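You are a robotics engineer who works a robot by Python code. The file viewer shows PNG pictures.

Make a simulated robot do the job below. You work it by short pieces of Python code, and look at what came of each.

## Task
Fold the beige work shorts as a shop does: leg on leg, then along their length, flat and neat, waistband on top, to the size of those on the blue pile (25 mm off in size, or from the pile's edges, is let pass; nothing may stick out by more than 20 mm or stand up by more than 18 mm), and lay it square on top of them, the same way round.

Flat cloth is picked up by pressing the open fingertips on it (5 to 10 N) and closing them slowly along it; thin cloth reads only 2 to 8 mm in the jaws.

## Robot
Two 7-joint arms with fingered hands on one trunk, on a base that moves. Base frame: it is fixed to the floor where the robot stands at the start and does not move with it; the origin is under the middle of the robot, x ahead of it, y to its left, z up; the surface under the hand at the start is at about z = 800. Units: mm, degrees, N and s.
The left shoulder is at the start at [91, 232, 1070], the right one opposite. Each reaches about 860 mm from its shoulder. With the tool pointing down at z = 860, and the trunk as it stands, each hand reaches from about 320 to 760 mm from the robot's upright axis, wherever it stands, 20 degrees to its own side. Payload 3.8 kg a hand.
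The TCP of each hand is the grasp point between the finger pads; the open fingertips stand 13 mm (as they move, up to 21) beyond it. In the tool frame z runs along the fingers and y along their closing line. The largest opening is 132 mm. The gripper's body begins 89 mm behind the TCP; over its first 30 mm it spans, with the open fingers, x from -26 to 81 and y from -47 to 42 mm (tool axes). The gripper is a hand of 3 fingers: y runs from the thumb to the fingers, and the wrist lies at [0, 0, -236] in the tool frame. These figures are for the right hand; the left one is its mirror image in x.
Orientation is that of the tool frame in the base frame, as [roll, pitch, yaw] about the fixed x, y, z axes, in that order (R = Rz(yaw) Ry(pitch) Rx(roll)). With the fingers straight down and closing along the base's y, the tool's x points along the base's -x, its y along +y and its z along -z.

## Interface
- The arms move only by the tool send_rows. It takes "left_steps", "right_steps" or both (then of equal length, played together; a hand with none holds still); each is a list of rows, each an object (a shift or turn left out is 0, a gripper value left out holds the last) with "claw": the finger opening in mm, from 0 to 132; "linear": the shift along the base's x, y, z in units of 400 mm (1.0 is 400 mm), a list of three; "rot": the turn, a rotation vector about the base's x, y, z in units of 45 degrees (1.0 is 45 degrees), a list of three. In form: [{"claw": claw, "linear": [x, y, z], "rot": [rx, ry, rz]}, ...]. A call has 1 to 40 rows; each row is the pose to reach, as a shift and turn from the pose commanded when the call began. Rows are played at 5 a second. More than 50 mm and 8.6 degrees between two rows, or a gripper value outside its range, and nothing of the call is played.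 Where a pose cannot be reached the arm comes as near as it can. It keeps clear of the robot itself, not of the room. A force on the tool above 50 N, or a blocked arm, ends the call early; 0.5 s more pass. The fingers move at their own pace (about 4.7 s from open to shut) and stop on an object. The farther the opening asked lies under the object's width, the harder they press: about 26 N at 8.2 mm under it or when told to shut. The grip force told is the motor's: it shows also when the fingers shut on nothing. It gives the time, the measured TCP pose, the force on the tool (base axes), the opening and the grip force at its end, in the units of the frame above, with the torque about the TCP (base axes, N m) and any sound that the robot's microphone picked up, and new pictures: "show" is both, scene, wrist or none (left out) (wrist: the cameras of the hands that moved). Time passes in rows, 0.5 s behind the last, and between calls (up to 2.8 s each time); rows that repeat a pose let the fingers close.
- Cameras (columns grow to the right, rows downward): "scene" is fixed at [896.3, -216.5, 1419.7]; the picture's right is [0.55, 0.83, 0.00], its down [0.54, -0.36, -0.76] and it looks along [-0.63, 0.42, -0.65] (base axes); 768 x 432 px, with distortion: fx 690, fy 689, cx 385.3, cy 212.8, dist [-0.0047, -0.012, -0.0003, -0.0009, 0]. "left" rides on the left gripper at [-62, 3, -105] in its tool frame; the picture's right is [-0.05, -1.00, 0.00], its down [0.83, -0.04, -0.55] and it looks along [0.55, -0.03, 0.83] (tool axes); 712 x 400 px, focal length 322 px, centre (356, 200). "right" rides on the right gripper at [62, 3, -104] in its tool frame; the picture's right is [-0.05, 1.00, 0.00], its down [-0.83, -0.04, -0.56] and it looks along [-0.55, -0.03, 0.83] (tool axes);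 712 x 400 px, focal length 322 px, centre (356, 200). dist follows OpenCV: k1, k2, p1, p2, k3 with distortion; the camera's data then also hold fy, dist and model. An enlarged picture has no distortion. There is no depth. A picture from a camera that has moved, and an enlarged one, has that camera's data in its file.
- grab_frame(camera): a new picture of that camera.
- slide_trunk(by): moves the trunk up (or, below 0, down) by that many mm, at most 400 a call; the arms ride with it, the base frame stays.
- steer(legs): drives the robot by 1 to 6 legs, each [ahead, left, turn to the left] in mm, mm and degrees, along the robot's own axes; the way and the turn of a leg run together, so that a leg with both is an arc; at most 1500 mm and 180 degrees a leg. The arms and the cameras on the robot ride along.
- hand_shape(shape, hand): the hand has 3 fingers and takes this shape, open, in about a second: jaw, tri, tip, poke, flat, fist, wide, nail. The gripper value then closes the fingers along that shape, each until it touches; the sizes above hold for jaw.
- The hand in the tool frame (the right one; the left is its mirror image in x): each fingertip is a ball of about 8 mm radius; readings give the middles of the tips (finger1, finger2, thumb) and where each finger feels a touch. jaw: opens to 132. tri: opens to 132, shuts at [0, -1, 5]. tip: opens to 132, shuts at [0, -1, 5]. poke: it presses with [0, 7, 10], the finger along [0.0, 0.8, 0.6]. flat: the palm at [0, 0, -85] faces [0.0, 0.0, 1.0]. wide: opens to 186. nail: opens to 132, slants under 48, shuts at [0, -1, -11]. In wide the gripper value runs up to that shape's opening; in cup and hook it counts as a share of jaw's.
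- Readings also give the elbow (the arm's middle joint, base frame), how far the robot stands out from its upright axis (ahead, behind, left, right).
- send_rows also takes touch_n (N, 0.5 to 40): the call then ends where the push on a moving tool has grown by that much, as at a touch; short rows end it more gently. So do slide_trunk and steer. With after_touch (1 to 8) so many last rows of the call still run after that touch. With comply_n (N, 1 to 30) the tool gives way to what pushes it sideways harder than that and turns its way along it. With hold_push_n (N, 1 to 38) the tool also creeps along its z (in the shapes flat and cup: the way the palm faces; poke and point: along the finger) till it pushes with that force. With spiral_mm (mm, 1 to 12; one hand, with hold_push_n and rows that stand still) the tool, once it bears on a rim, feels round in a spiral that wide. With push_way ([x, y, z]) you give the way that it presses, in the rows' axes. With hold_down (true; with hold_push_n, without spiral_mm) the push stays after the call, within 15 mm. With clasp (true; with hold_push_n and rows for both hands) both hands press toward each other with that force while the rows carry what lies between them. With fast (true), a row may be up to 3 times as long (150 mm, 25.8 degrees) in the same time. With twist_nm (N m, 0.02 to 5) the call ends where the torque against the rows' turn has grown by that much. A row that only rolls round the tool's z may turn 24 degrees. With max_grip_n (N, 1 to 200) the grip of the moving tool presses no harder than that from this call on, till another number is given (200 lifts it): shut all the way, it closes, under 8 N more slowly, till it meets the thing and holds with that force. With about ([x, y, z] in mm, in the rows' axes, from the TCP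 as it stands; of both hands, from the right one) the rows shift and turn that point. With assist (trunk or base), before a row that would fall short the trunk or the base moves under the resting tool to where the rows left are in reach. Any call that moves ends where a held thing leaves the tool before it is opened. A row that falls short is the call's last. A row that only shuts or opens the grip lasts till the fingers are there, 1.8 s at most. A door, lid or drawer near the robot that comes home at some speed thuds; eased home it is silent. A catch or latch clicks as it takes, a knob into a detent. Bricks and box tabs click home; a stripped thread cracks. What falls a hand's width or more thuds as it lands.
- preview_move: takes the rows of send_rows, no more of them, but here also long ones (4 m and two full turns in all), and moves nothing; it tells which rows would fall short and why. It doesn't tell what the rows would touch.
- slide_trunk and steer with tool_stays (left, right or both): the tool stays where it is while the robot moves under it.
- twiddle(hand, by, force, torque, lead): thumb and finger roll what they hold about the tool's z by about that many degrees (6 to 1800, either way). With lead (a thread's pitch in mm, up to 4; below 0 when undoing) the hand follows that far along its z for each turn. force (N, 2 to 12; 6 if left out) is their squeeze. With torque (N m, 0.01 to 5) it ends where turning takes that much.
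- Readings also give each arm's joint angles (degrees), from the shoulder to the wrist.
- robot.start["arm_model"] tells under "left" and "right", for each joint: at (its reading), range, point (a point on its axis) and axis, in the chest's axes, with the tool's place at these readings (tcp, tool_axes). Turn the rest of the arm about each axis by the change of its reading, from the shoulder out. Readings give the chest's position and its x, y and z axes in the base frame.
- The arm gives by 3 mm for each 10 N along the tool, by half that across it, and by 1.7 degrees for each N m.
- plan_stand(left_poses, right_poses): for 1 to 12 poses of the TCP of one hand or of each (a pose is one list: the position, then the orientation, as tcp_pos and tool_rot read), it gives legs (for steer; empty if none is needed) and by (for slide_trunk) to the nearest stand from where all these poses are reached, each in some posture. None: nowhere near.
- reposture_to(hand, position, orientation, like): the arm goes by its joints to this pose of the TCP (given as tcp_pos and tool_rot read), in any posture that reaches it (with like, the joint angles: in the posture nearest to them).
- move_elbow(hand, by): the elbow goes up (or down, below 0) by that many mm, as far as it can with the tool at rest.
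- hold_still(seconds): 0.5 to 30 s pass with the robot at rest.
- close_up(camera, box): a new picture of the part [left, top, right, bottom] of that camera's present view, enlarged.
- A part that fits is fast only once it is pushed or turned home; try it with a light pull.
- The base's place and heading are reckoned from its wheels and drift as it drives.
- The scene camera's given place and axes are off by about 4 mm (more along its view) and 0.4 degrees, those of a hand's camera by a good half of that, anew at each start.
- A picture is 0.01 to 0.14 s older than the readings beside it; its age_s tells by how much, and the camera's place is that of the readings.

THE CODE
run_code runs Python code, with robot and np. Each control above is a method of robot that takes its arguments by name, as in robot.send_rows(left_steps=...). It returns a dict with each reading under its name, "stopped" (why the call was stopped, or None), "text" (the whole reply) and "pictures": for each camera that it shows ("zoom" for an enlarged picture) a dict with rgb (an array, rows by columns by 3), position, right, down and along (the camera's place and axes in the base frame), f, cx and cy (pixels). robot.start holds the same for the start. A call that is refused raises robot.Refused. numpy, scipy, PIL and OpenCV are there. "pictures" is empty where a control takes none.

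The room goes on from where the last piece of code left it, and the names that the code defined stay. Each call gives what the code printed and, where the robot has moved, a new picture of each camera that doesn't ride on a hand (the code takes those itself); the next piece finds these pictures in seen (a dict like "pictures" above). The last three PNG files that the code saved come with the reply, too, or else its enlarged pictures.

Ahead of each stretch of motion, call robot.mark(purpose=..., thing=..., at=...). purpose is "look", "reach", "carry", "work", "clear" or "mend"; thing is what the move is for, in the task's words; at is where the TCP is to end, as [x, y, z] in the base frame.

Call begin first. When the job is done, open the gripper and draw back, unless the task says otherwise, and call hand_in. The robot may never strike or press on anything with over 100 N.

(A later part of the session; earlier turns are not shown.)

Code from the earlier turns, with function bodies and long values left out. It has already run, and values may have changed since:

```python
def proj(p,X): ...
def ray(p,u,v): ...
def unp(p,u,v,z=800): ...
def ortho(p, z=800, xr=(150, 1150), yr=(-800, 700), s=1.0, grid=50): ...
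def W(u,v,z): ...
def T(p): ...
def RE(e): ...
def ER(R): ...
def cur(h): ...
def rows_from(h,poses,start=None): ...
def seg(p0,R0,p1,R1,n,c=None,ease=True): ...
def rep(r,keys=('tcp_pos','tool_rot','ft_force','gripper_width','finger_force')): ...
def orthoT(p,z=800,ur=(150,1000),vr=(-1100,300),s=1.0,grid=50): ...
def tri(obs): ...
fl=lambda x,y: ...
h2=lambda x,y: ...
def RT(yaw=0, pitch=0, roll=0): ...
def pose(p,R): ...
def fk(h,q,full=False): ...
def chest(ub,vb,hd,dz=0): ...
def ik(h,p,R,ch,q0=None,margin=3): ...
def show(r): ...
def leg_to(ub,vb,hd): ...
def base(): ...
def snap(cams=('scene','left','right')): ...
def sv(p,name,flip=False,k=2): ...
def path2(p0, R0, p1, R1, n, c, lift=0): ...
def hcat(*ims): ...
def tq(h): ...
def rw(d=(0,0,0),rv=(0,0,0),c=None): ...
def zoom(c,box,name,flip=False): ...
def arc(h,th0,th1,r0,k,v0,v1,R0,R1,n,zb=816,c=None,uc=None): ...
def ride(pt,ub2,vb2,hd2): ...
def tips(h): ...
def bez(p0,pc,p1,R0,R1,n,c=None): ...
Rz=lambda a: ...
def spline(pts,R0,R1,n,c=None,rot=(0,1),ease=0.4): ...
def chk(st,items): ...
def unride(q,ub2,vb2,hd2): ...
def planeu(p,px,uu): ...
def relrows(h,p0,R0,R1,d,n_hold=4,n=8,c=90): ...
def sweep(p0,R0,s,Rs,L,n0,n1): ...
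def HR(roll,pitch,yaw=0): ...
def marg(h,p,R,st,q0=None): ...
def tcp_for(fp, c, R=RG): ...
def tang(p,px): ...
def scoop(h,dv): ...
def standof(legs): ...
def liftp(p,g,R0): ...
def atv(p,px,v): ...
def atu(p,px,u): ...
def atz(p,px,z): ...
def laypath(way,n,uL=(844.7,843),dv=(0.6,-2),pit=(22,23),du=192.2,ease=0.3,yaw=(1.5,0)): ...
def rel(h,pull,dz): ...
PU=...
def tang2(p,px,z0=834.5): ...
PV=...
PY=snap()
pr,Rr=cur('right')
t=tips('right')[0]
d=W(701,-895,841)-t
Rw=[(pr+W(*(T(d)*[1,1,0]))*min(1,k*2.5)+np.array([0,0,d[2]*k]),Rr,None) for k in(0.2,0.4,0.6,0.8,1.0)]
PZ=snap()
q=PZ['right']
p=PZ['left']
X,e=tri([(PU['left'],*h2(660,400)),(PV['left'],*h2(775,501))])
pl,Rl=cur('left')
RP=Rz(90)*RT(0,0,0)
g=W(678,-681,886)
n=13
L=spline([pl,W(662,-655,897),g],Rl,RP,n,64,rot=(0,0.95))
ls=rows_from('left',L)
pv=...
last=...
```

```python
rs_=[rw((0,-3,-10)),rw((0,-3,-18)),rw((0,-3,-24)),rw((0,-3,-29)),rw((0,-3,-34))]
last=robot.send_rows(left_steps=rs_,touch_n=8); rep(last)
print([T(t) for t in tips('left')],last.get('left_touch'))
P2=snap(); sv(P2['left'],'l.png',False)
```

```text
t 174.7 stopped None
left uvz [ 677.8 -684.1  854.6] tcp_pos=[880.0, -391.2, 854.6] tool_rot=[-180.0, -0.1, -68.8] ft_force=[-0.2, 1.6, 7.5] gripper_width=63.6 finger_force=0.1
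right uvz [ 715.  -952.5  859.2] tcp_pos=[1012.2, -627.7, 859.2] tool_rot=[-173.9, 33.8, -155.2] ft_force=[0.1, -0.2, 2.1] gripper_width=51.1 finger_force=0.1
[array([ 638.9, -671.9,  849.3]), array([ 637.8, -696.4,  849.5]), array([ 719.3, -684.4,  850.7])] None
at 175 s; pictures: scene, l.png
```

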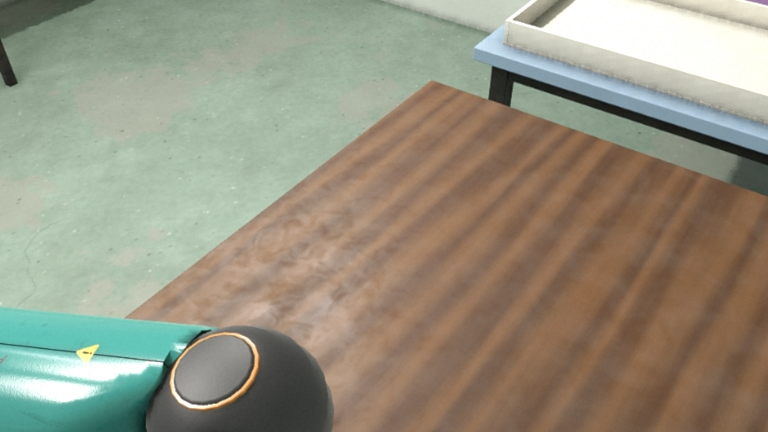

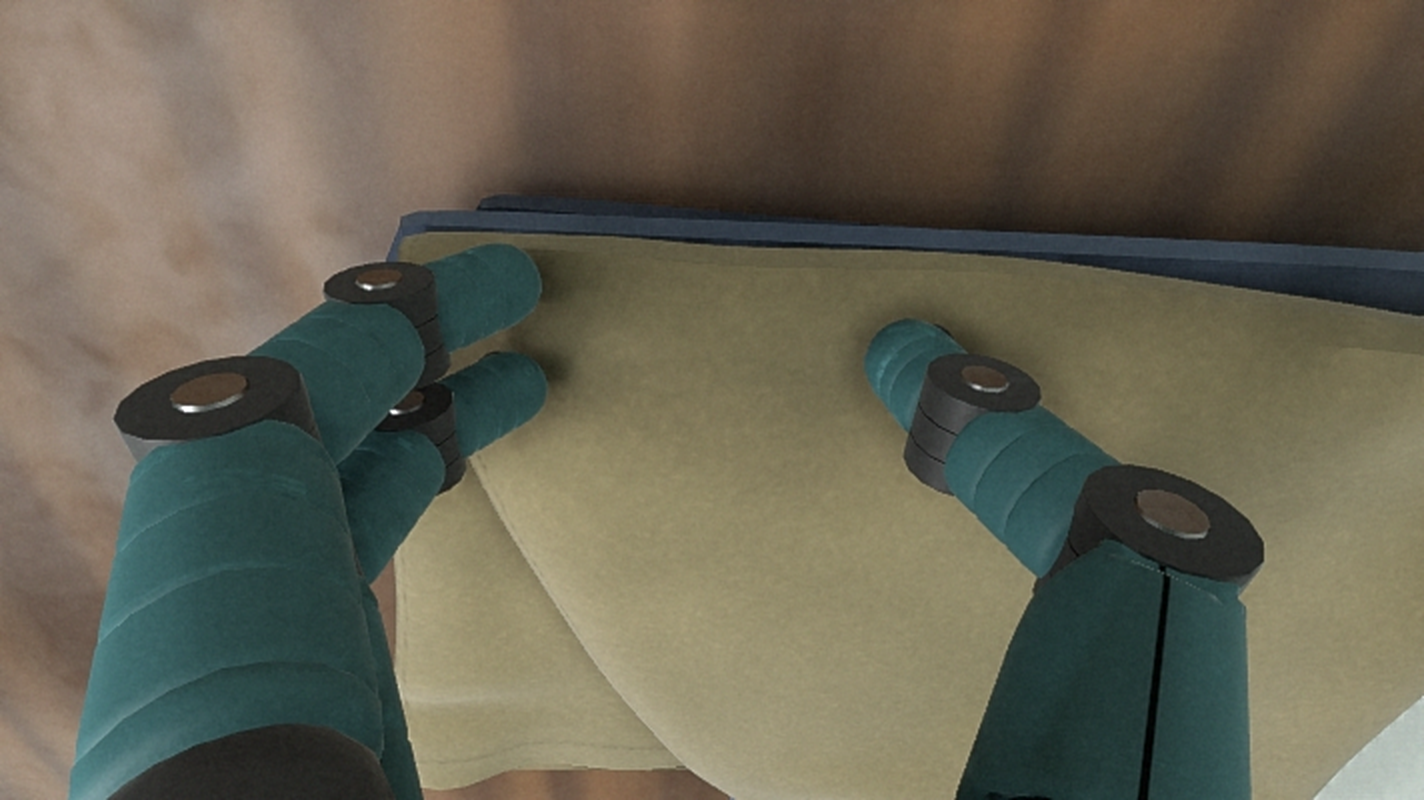

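```python
ls=[rw((0,0,-0.5)),rw((0,0,8)),rw((8,0,22)),rw((35,0,32)),rw((75,-1,35)),rw((115,-2,35)),rw((143,-2,33)),rw((156,-2,28))]
robot.mark(purpose="work",thing="fold of the beige work shorts",at=W(835,-686,855).round().tolist())
last=robot.send_rows(left_steps=ls); rep(last)
P3=snap(); sv(P3['left'],'l.png',False)
print([T(t) for t in tips('left')])
```

```text
t 176.6 stopped None
left uvz [ 833.3 -686.1  879.7] tcp_pos=[1025.6, -336.5, 879.7] tool_rot=[179.7, 0.0, -68.9] ft_force=[-0.2, 0.4, 0.6] gripper_width=64.3 finger_force=0.1
right uvz [ 715.1 -952.3  858.9] tcp_pos=[1012.2, -627.5, 858.9] tool_rot=[-173.9, 33.8, -155.3] ft_force=[0.3, -0.2, 2.4] gripper_width=51.4 finger_force=0.1
[array([ 793.4, -673.7,  874.7]), array([ 793.2, -698.2,  874.8]), array([ 874.8, -686.4,  875.6])]
at 177 s; pictures: scene, l.png
```

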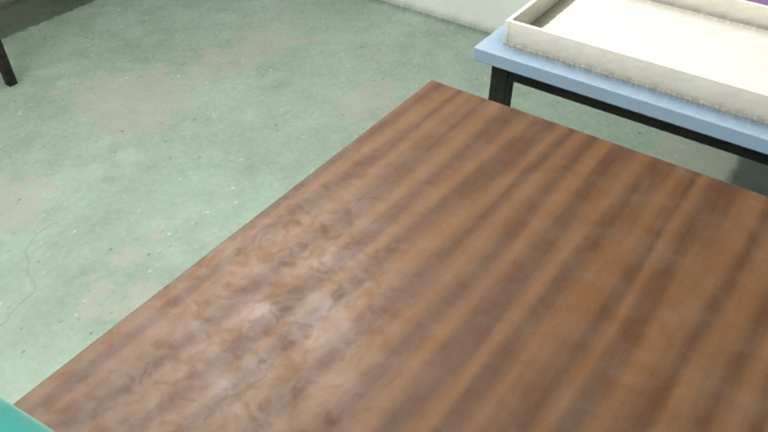

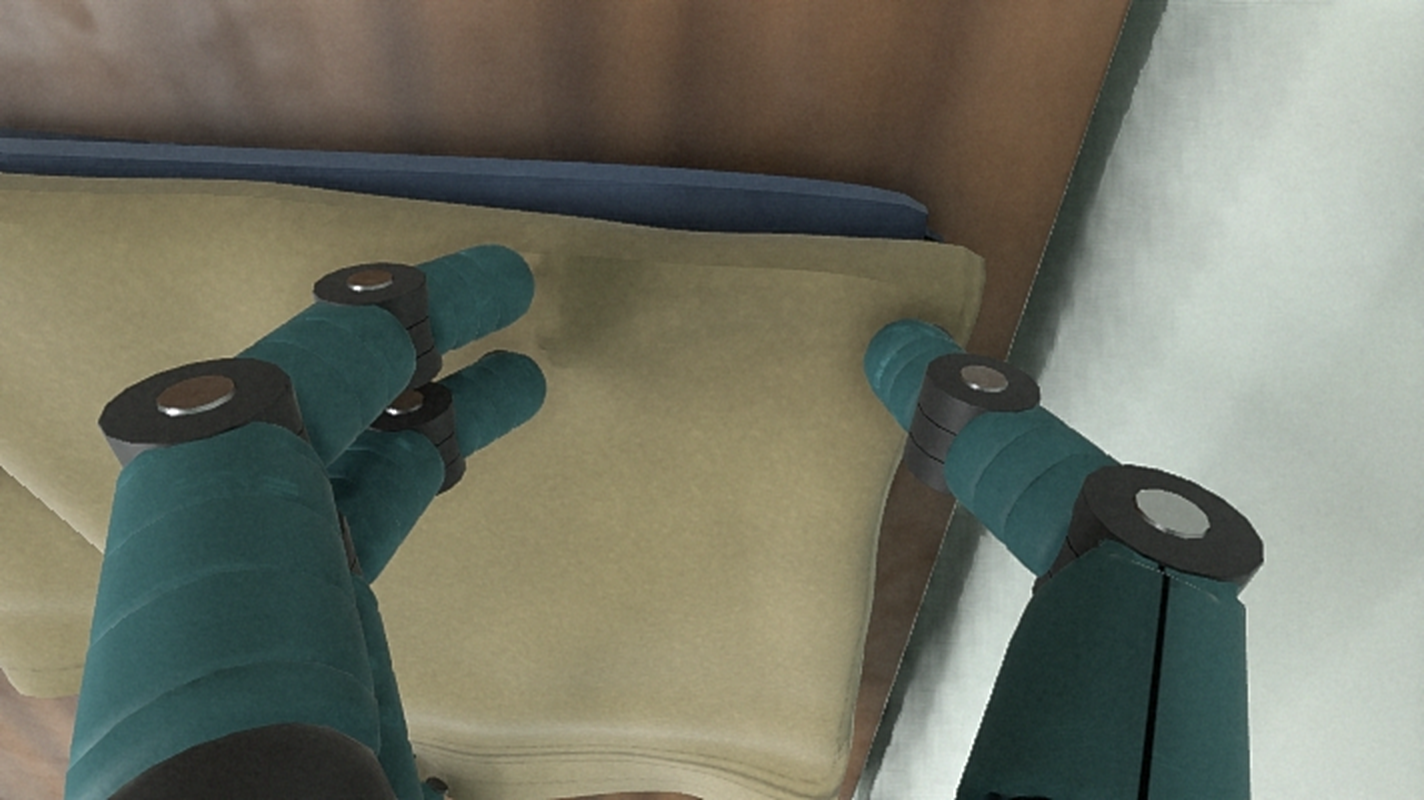

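```python
rs_=[rw((1,-1,-8)),rw((1,-1,-15)),rw((1,-1,-20)),rw((1,-1,-25)),rw((1,-1,-29))]
last=robot.send_rows(left_steps=rs_,touch_n=9); rep(last)
print([T(t) for t in tips('left')],last.get('left_touch'))
P4=snap(); sv(P4['left'],'l.png',False); sv(P4['right'],'r.png',True)
```

```text
t 178.7 stopped stopped in row 5 (left hand): the force on the tool changed by as much as was asked; the commanded pose now lies on the row's line, as far along as the tool got
left uvz [ 834.5 -687.8  857.2] tcp_pos=[1027.3, -337.7, 857.2] tool_rot=[179.8, -0.1, -68.8] ft_force=[-0.5, 0.5, 5.0] gripper_width=63.6 finger_force=0.0
right uvz [ 714.8 -952.3  858.7] tcp_pos=[1011.9, -627.6, 858.7] tool_rot=[-173.9, 33.8, -155.3] ft_force=[0.6, 0.3, 2.3] gripper_width=51.6 finger_force=0.1
[array([ 794.2, -675.7,  851.1]), array([ 794.4, -700. ,  852.3]), array([ 875.9, -688.1,  853.2])] None
at 179 s; pictures: scene, l.png, r.png
```

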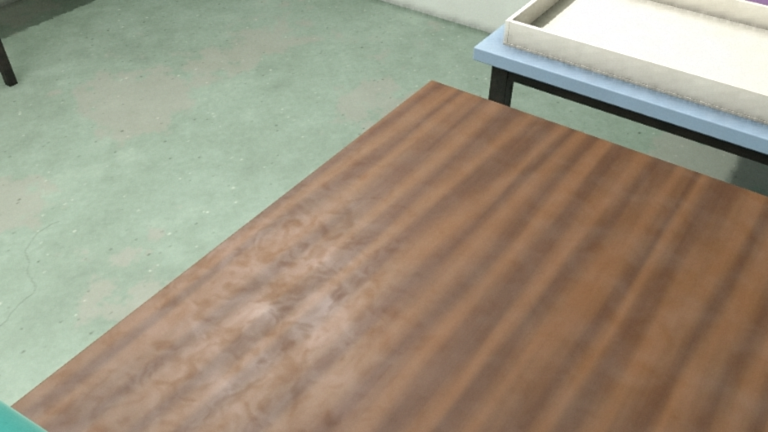

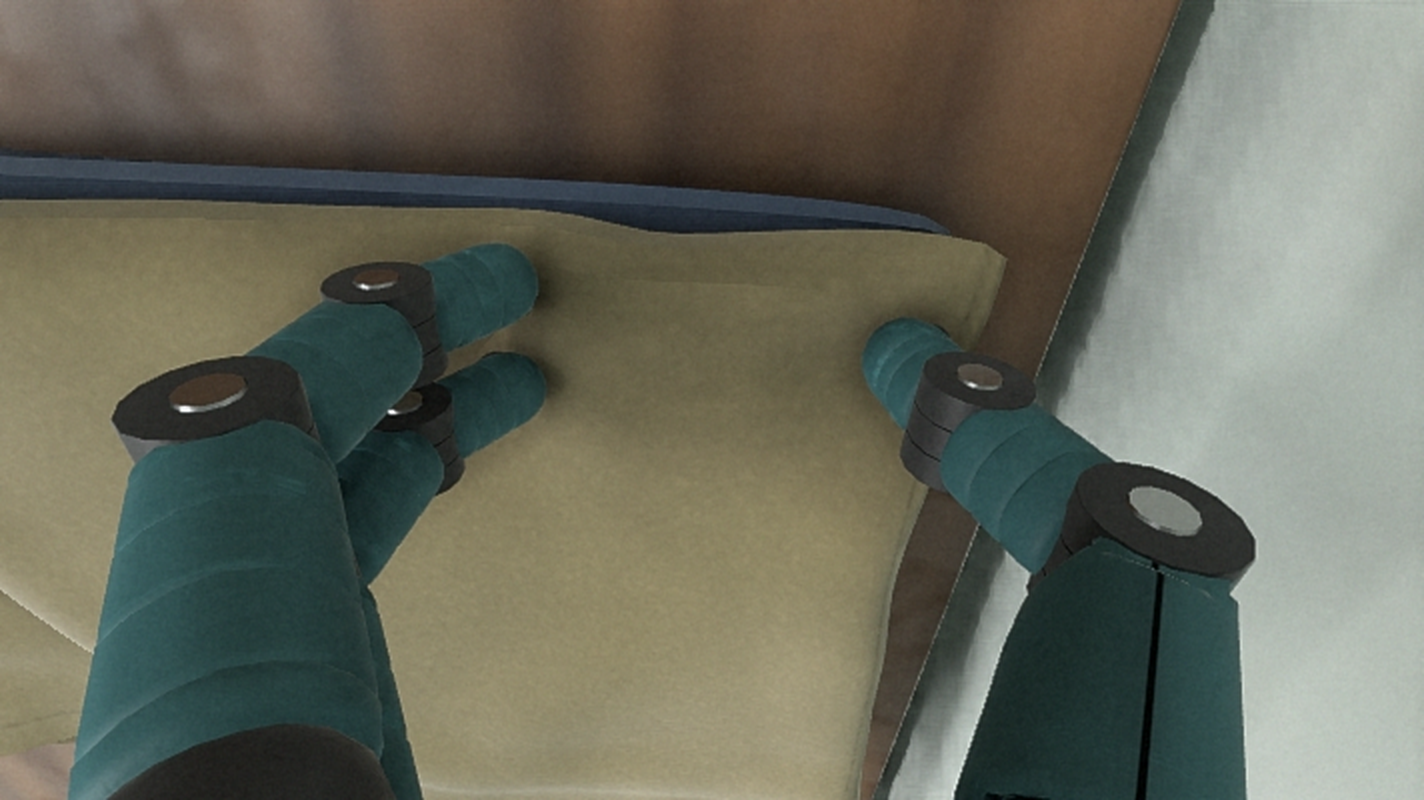

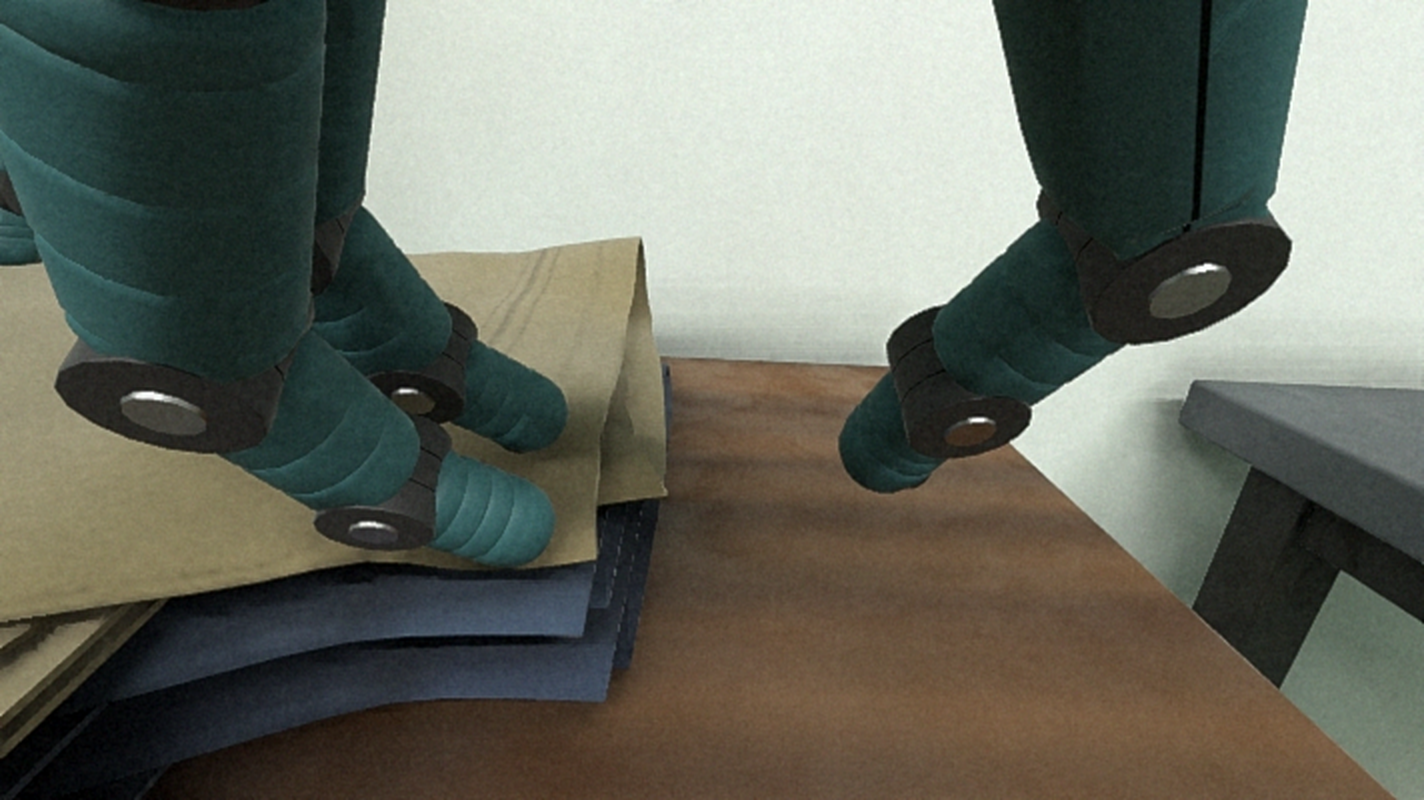

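```python
pl,Rl=cur('left')
RF=Rz(80)*RT(0,0,-36)
g=tcp_for(W(884,-909,892),14,RF)
n=12
L=spline([pl,pl+W(2,-6,32),W(868,-800,912),g],Rl,RF,n,14,rot=(0.12,0.95))
L[0]=(L[0][0],L[0][1],None); L[1]=(L[1][0],L[1][1],None)
for p_,R_,c in L: print([T(p_+R_.apply(t)).round().astype(int).tolist() for t in([0,36,5],[0,15,5])])
ls=rows_from('left',L)
pv=robot.preview_move(left_steps=rows_from('left',L+[(g+W(3,0,-46),RF,None)])); print(pv['text'][:300])
if 'every row is in reach' in pv['text']:
    robot.mark(purpose="work",thing="far corner of the waistband",at=(g+W(0,0,-43)).round().tolist())
    last=robot.send_rows(left_steps=ls); rep(last)
    print([T(t) for t in tips('left')])
    P5=snap(); sv(P5['left'],'l.png',False); sv(P5['right'],'r.png',True)
```

```text
[[799, -688, 865], [820, -688, 865]]
[[800, -691, 879], [821, -691, 879]]
[[803, -701, 890], [824, -701, 891]]
[[810, -719, 896], [831, -720, 899]]
[[818, -744, 898], [839, -746, 903]]
[[828, -774, 898], [848, -776, 903]]
[[838, -804, 895], [858, -806, 902]]
[[846, -830, 891], [865, -833, 900]]
[[853, -854, 888], [871, -857, 898]]
[[859, -875, 884], [877, -877, 895]]
[[864, -892, 881], [881, -895, 893]]
[[867, -906, 880], [884, -909, 892]]
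every row is in reach
left fingertips at the last pose, as now bent (base frame): [[1136.0, -516.0, 828.0], [1140.0, -540.0, 829.0], [1201.0, -515.0, 877.0]]
t 181.7 stopped None
left uvz [ 893.5 -909.7  903. ] tcp_pos=[1162.9, -523.0, 903.0] tool_rot=[-143.8, 0.3, -78.4] ft_force=[-0.4, 0.4, 0.4] gripper_width=14.9 finger_force=0.0
right uvz [ 715.  -952.5  858.9] tcp_pos=[1012.1, -627.7, 858.9] tool_rot=[-173.9, 33.7, -155.3] ft_force=[-0.2, -0.2, 2.4] gripper_width=51.4 finger_force=0.0
[array([ 886.7, -895.9,  890. ]), array([ 882.4, -920.3,  889.9]), array([ 907.8, -912.3,  909.4])]
at 182 s; pictures: scene, l.png, r.png
```

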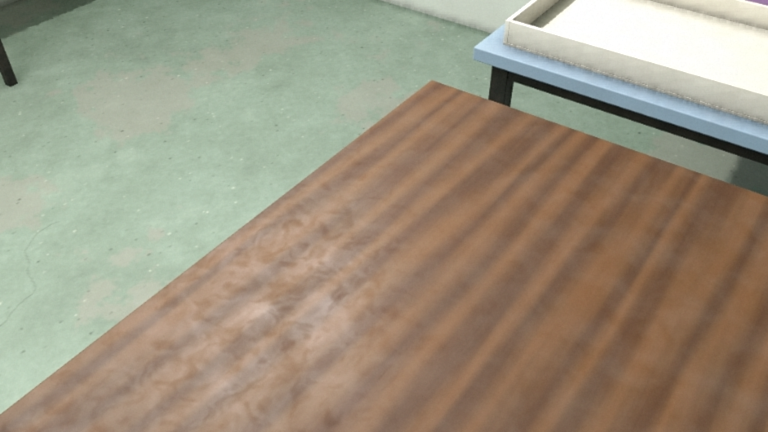

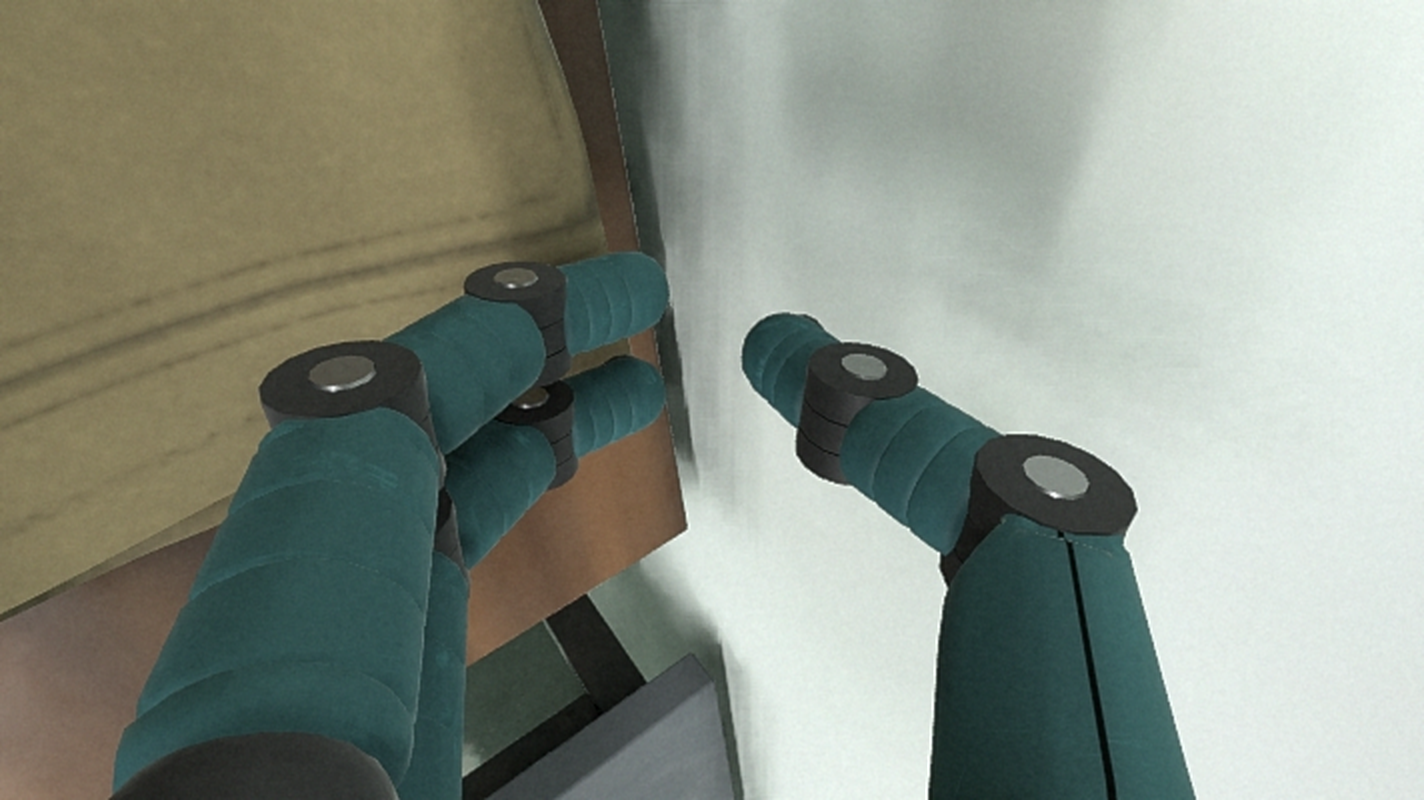

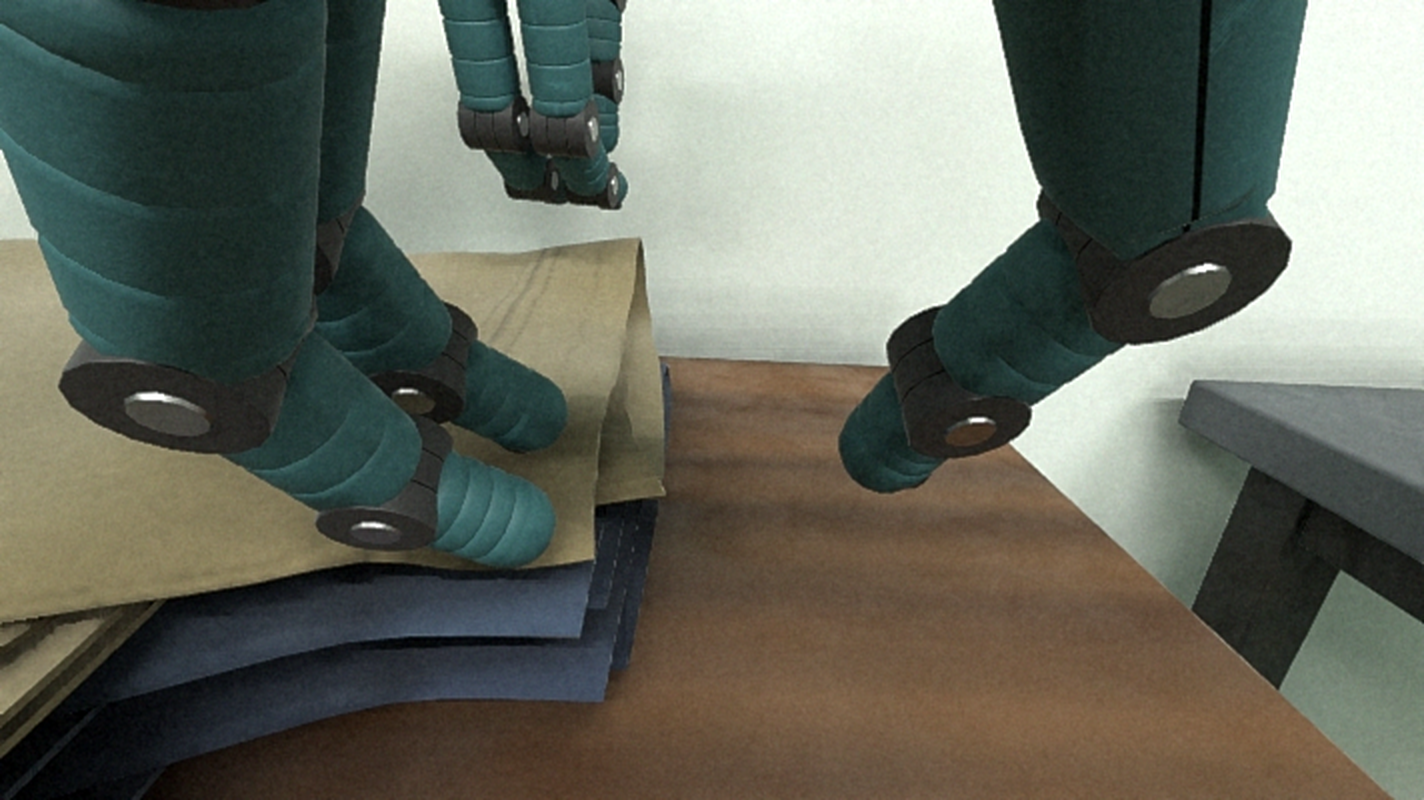

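```python
p=P5['left']
print([[T(unp(p,*h2(*px),z)).tolist() for z in(850,862)] for px in[(540,5),(580,130),(605,250)]])
rs_=[rw((1,0,-12)),rw((2,0,-24)),rw((3,0,-32)),rw((3,0,-39)),rw((3,0,-44)),rw((3,0,-49))]
last=robot.send_rows(left_steps=rs_,touch_n=8); rep(last)
print([T(t) for t in tips('left')],last.get('left_touch'))
P6=snap(); sv(P6['left'],'l.png',False); sv(P6['right'],'r.png',True)
```

```text
[[[897.7, -854.2, 850.0], [892.7, -852.8, 862.0]], [[900.5, -878.0, 850.0], [895.2, -874.4, 862.0]], [[900.5, -906.2, 850.0], [895.2, -900.2, 862.0]]]
t 184.2 stopped None
left uvz [ 895.8 -909.8  858.4] tcp_pos=[1165.1, -522.2, 858.4] tool_rot=[-143.8, 0.1, -78.5] ft_force=[-2.4, 0.8, 7.6] gripper_width=14.6 finger_force=0.1
right uvz [ 714.6 -952.3  858.9] tcp_pos=[1011.7, -627.7, 858.9] tool_rot=[-173.9, 33.8, -155.3] ft_force=[0.4, 0.0, 2.4] gripper_width=51.4 finger_force=0.1
[array([ 889.9, -896.6,  848.6]), array([ 885.8, -920.3,  848. ]), array([ 910.1, -912.3,  864.8])] None
at 184 s; pictures: scene, l.png, r.png
```

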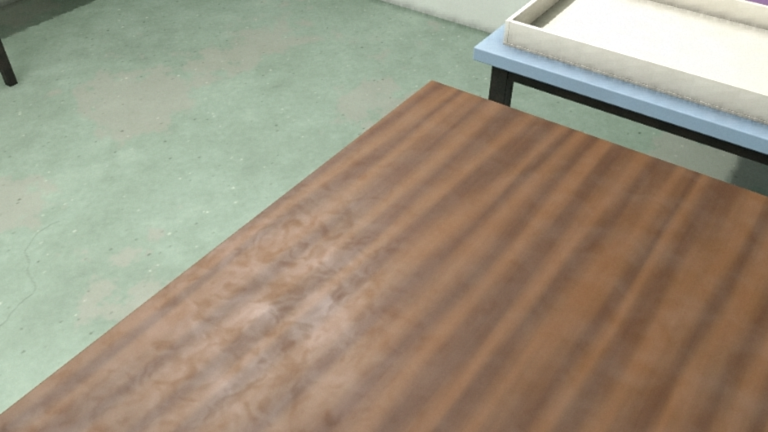

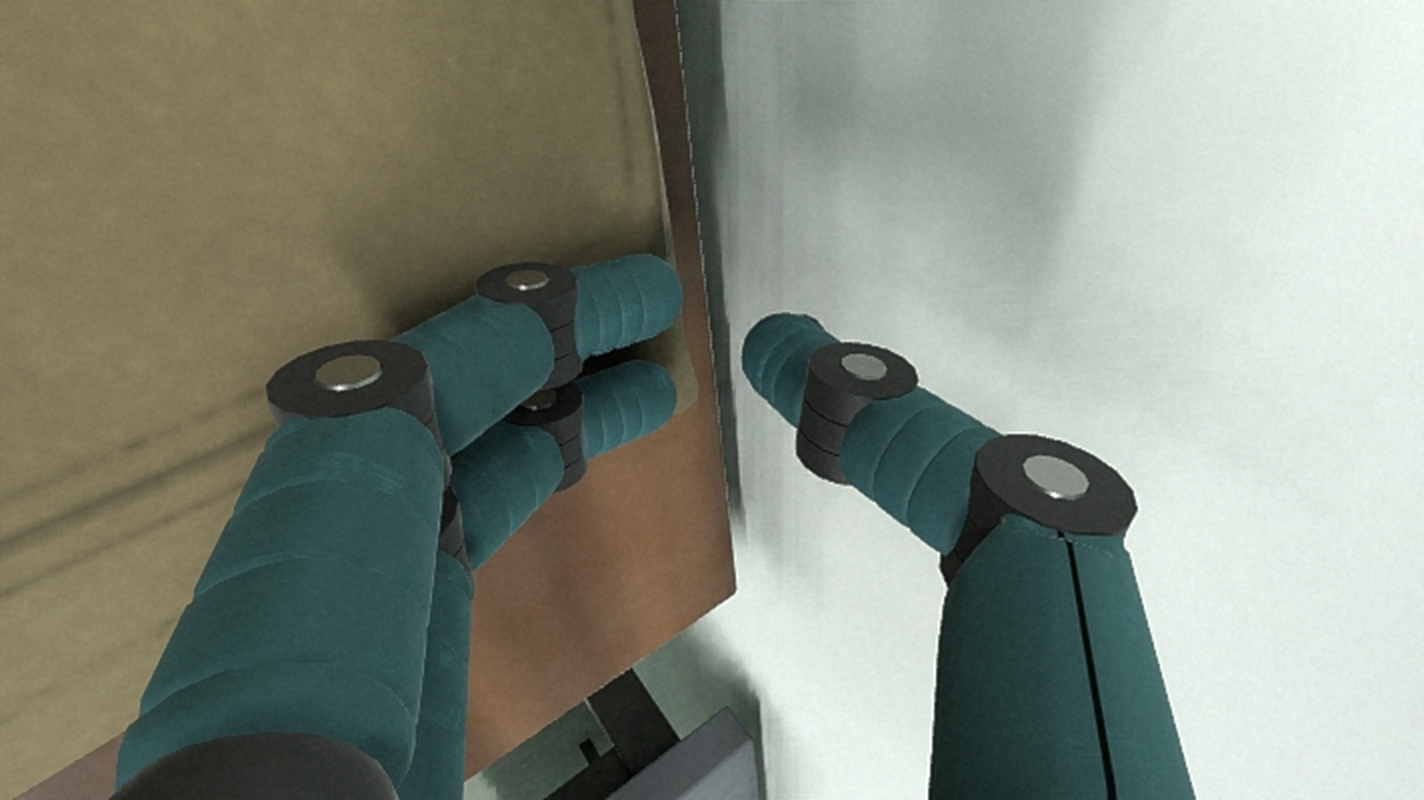

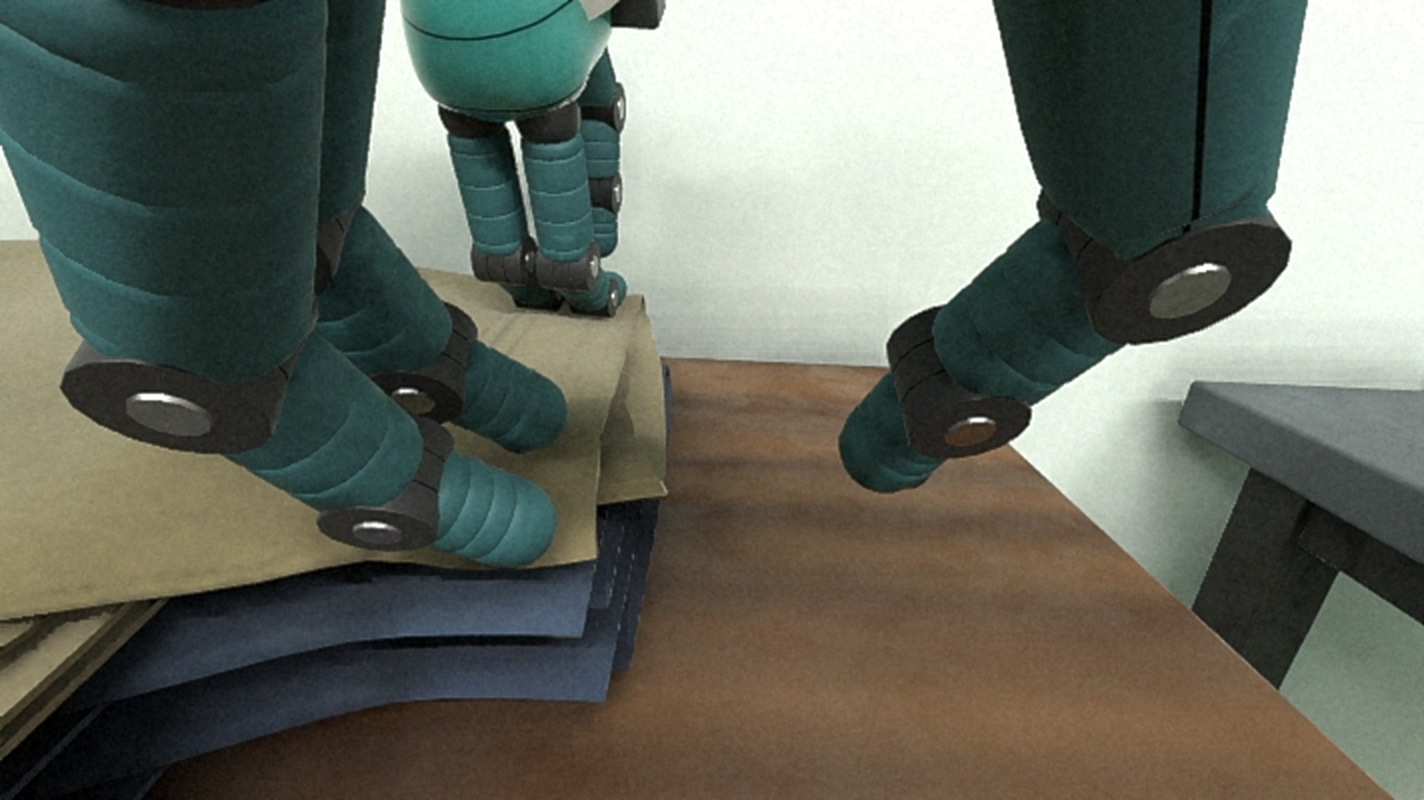

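```python
p=P6['left']
print([T(unp(p,*h2(*px),843)).tolist() for px in[(632,5),(660,150),(697,400)]])
ls=[rw((0,0,0)),rw((0,0,8)),rw((-1,6,22)),rw((-3,30,33)),rw((-6,62,36)),rw((-8,88,35)),rw((-10,103,33))]
robot.mark(purpose="work",thing="far edge of the beige work shorts",at=W(886,-806,862).round().tolist())
last=robot.send_rows(left_steps=ls); rep(last)
print([T(t) for t in tips('left')])
P7=snap(); sv(P7['left'],'l.png',False); sv(P7['right'],'r.png',True)
zR=zoom('right',[360,200,530,320],'z1.png',True)
```

```text
[[898.6, -851.8, 843.0], [900.0, -873.6, 843.0], [900.9, -929.7, 843.0]]
t 186.1 stopped None
left uvz [ 886.5 -806.6  886.3] tcp_pos=[1119.0, -429.5, 886.3] tool_rot=[-143.8, 0.2, -78.5] ft_force=[-0.5, 0.3, 0.5] gripper_width=14.6 finger_force=0.1
right uvz [ 715.2 -952.   858.8] tcp_pos=[1012.2, -627.2, 858.8] tool_rot=[-174.0, 33.8, -155.3] ft_force=[-0.1, 0.2, 3.5] gripper_width=51.4 finger_force=0.1
[array([ 879. , -793.2,  874.4]), array([ 875.5, -817. ,  873.8]), array([ 900.8, -809.2,  892.7])]
at 186 s; pictures: scene, l.png, r.png, z1.png
```

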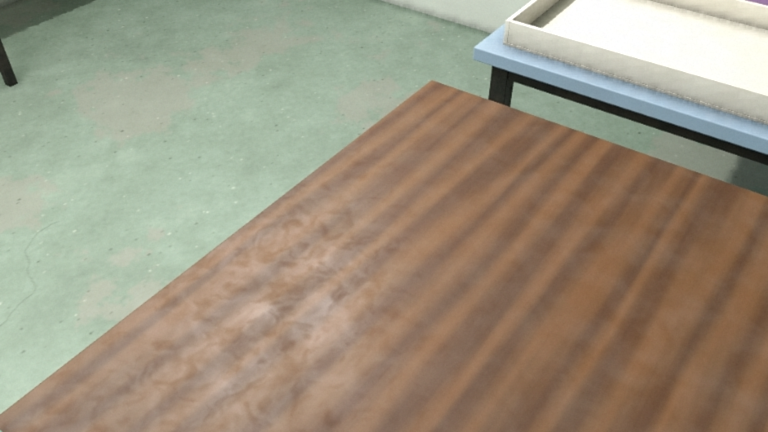

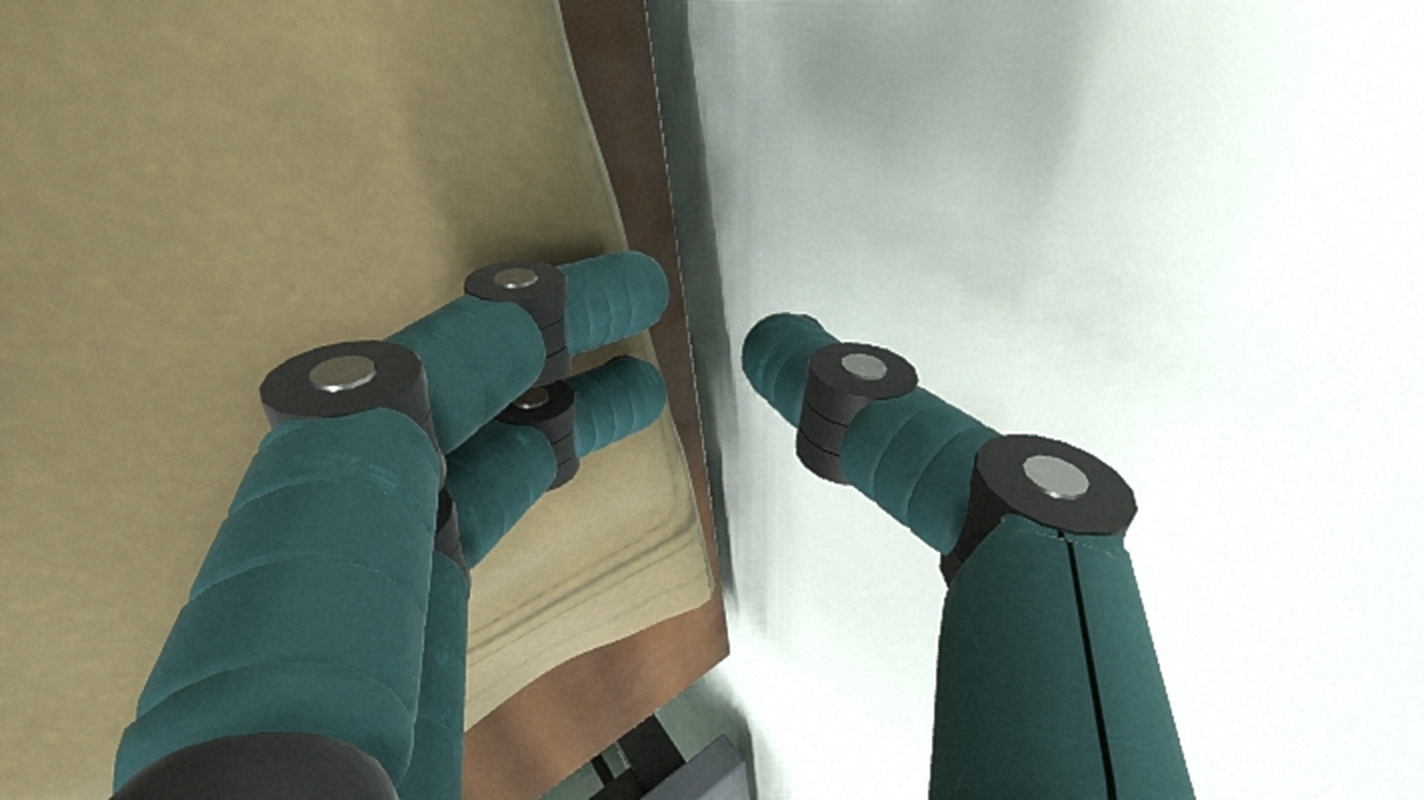

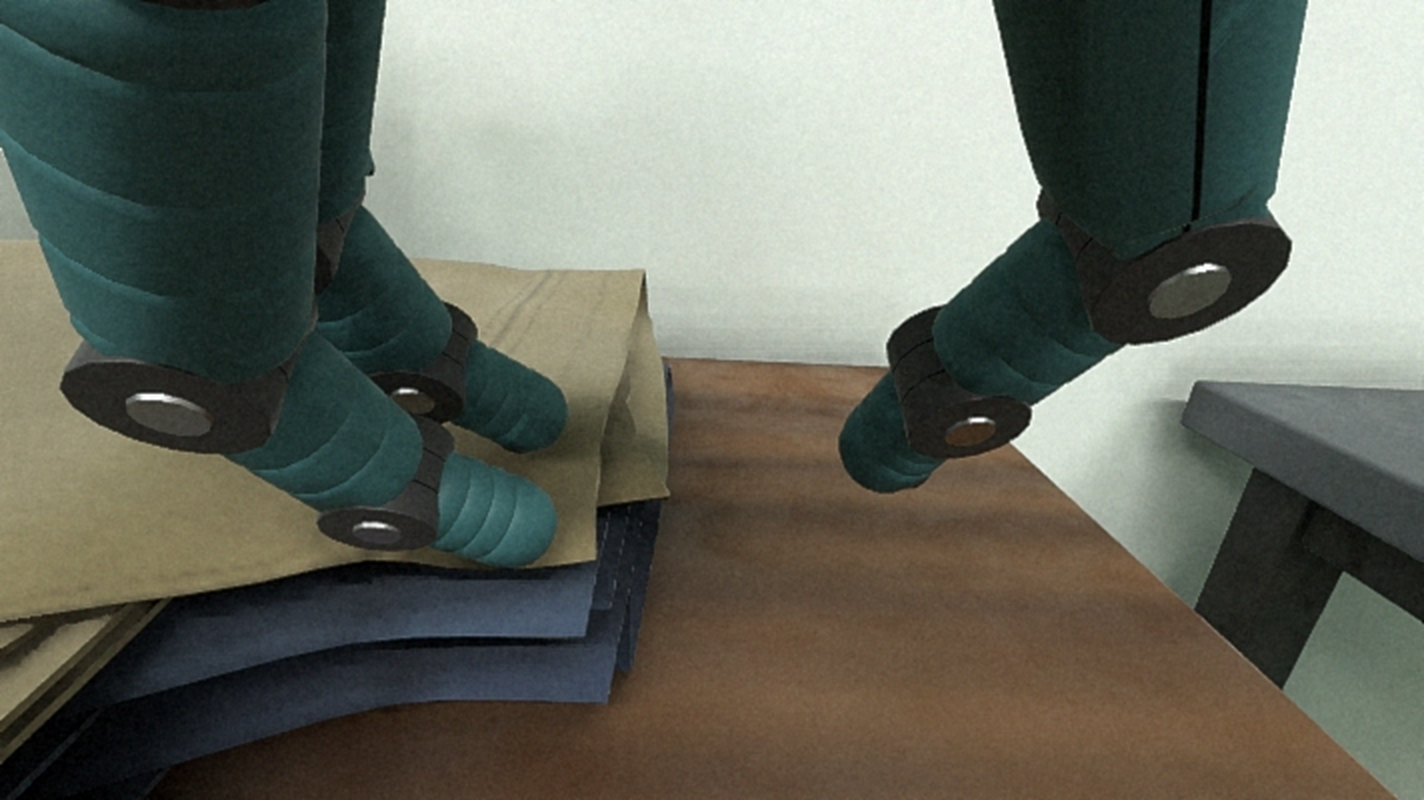

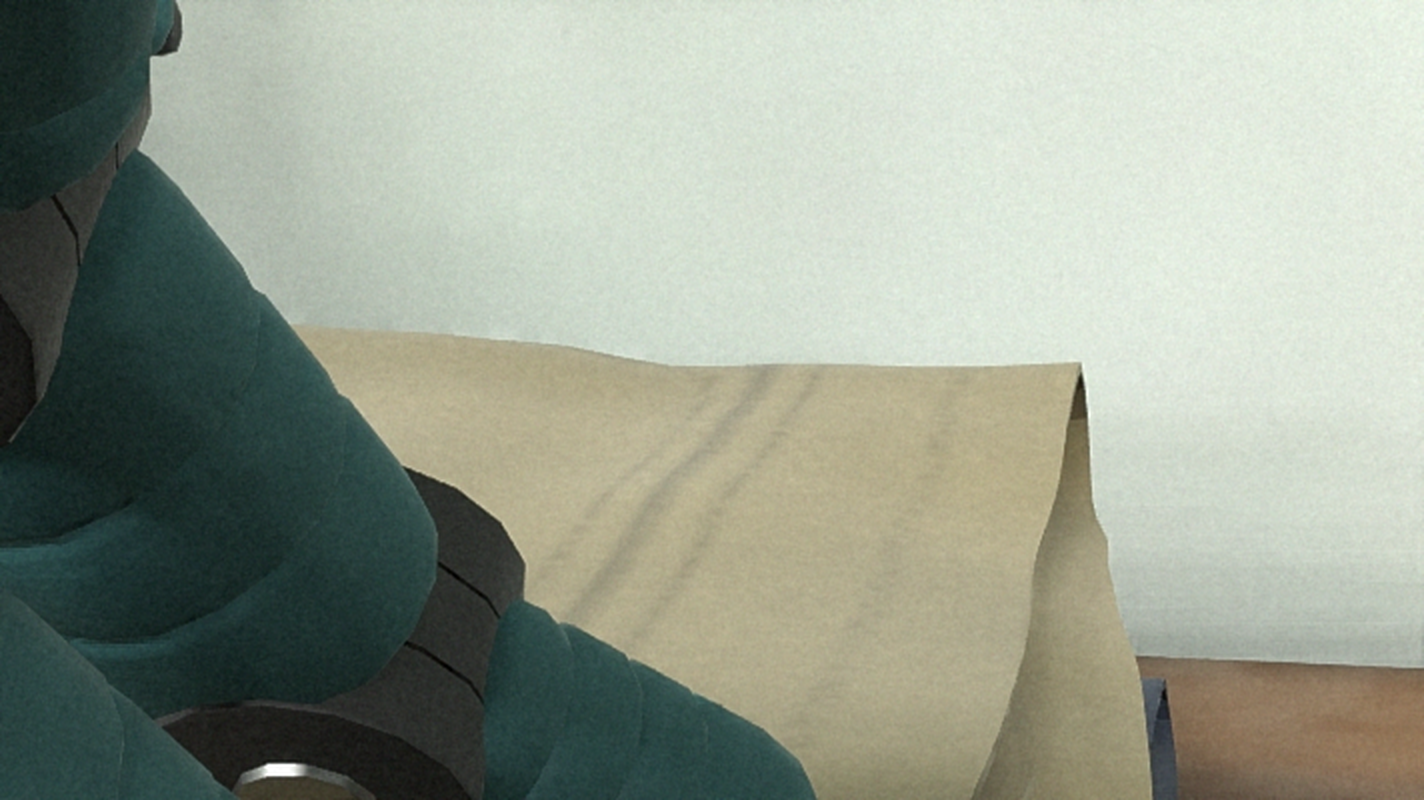

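```python
p=P7['left']
print([T(unp(p,*h2(*px),850)).tolist() for px in[(560,5),(600,150),(628,245),(655,350),(685,450),(712,590)]])
rs_=[rw((1,-2,-8)),rw((3,-4,-15)),rw((4,-5,-21)),rw((4,-5,-26)),rw((4,-5,-30)),rw((4,-5,-34))]
last=robot.send_rows(left_steps=rs_,touch_n=8); rep(last)
print([T(t) for t in tips('left')],last.get('left_touch'))
P8=snap(); sv(P8['left'],'l.png',False); sv(P8['right'],'r.png',True)
```

```text
[[887.2, -749.2, 850.0], [889.4, -774.1, 850.0], [891.7, -795.1, 850.0], [893.8, -824.0, 850.0], [897.7, -860.9, 850.0], [899.7, -931.3, 850.0]]
t 188.4 stopped stopped in row 6 (left hand): the force on the tool changed by as much as was asked; the commanded pose now lies on the row's line, as far along as the tool got
left uvz [ 890.8 -812.   860. ] tcp_pos=[1124.9, -432.9, 860.0] tool_rot=[-143.9, 0.1, -78.5] ft_force=[-0.1, 0.7, 4.4] gripper_width=14.9 finger_force=0.0
right uvz [ 714.9 -952.2  858.8] tcp_pos=[1012.0, -627.5, 858.8] tool_rot=[-173.9, 33.8, -155.3] ft_force=[-0.2, 0.2, 3.0] gripper_width=51.6 finger_force=0.0
[array([ 884.9, -799. ,  847.2]), array([ 879.8, -822.3,  847.5]), array([ 905.1, -814.5,  866.4])] None
at 188 s; pictures: scene, l.png, r.png
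```

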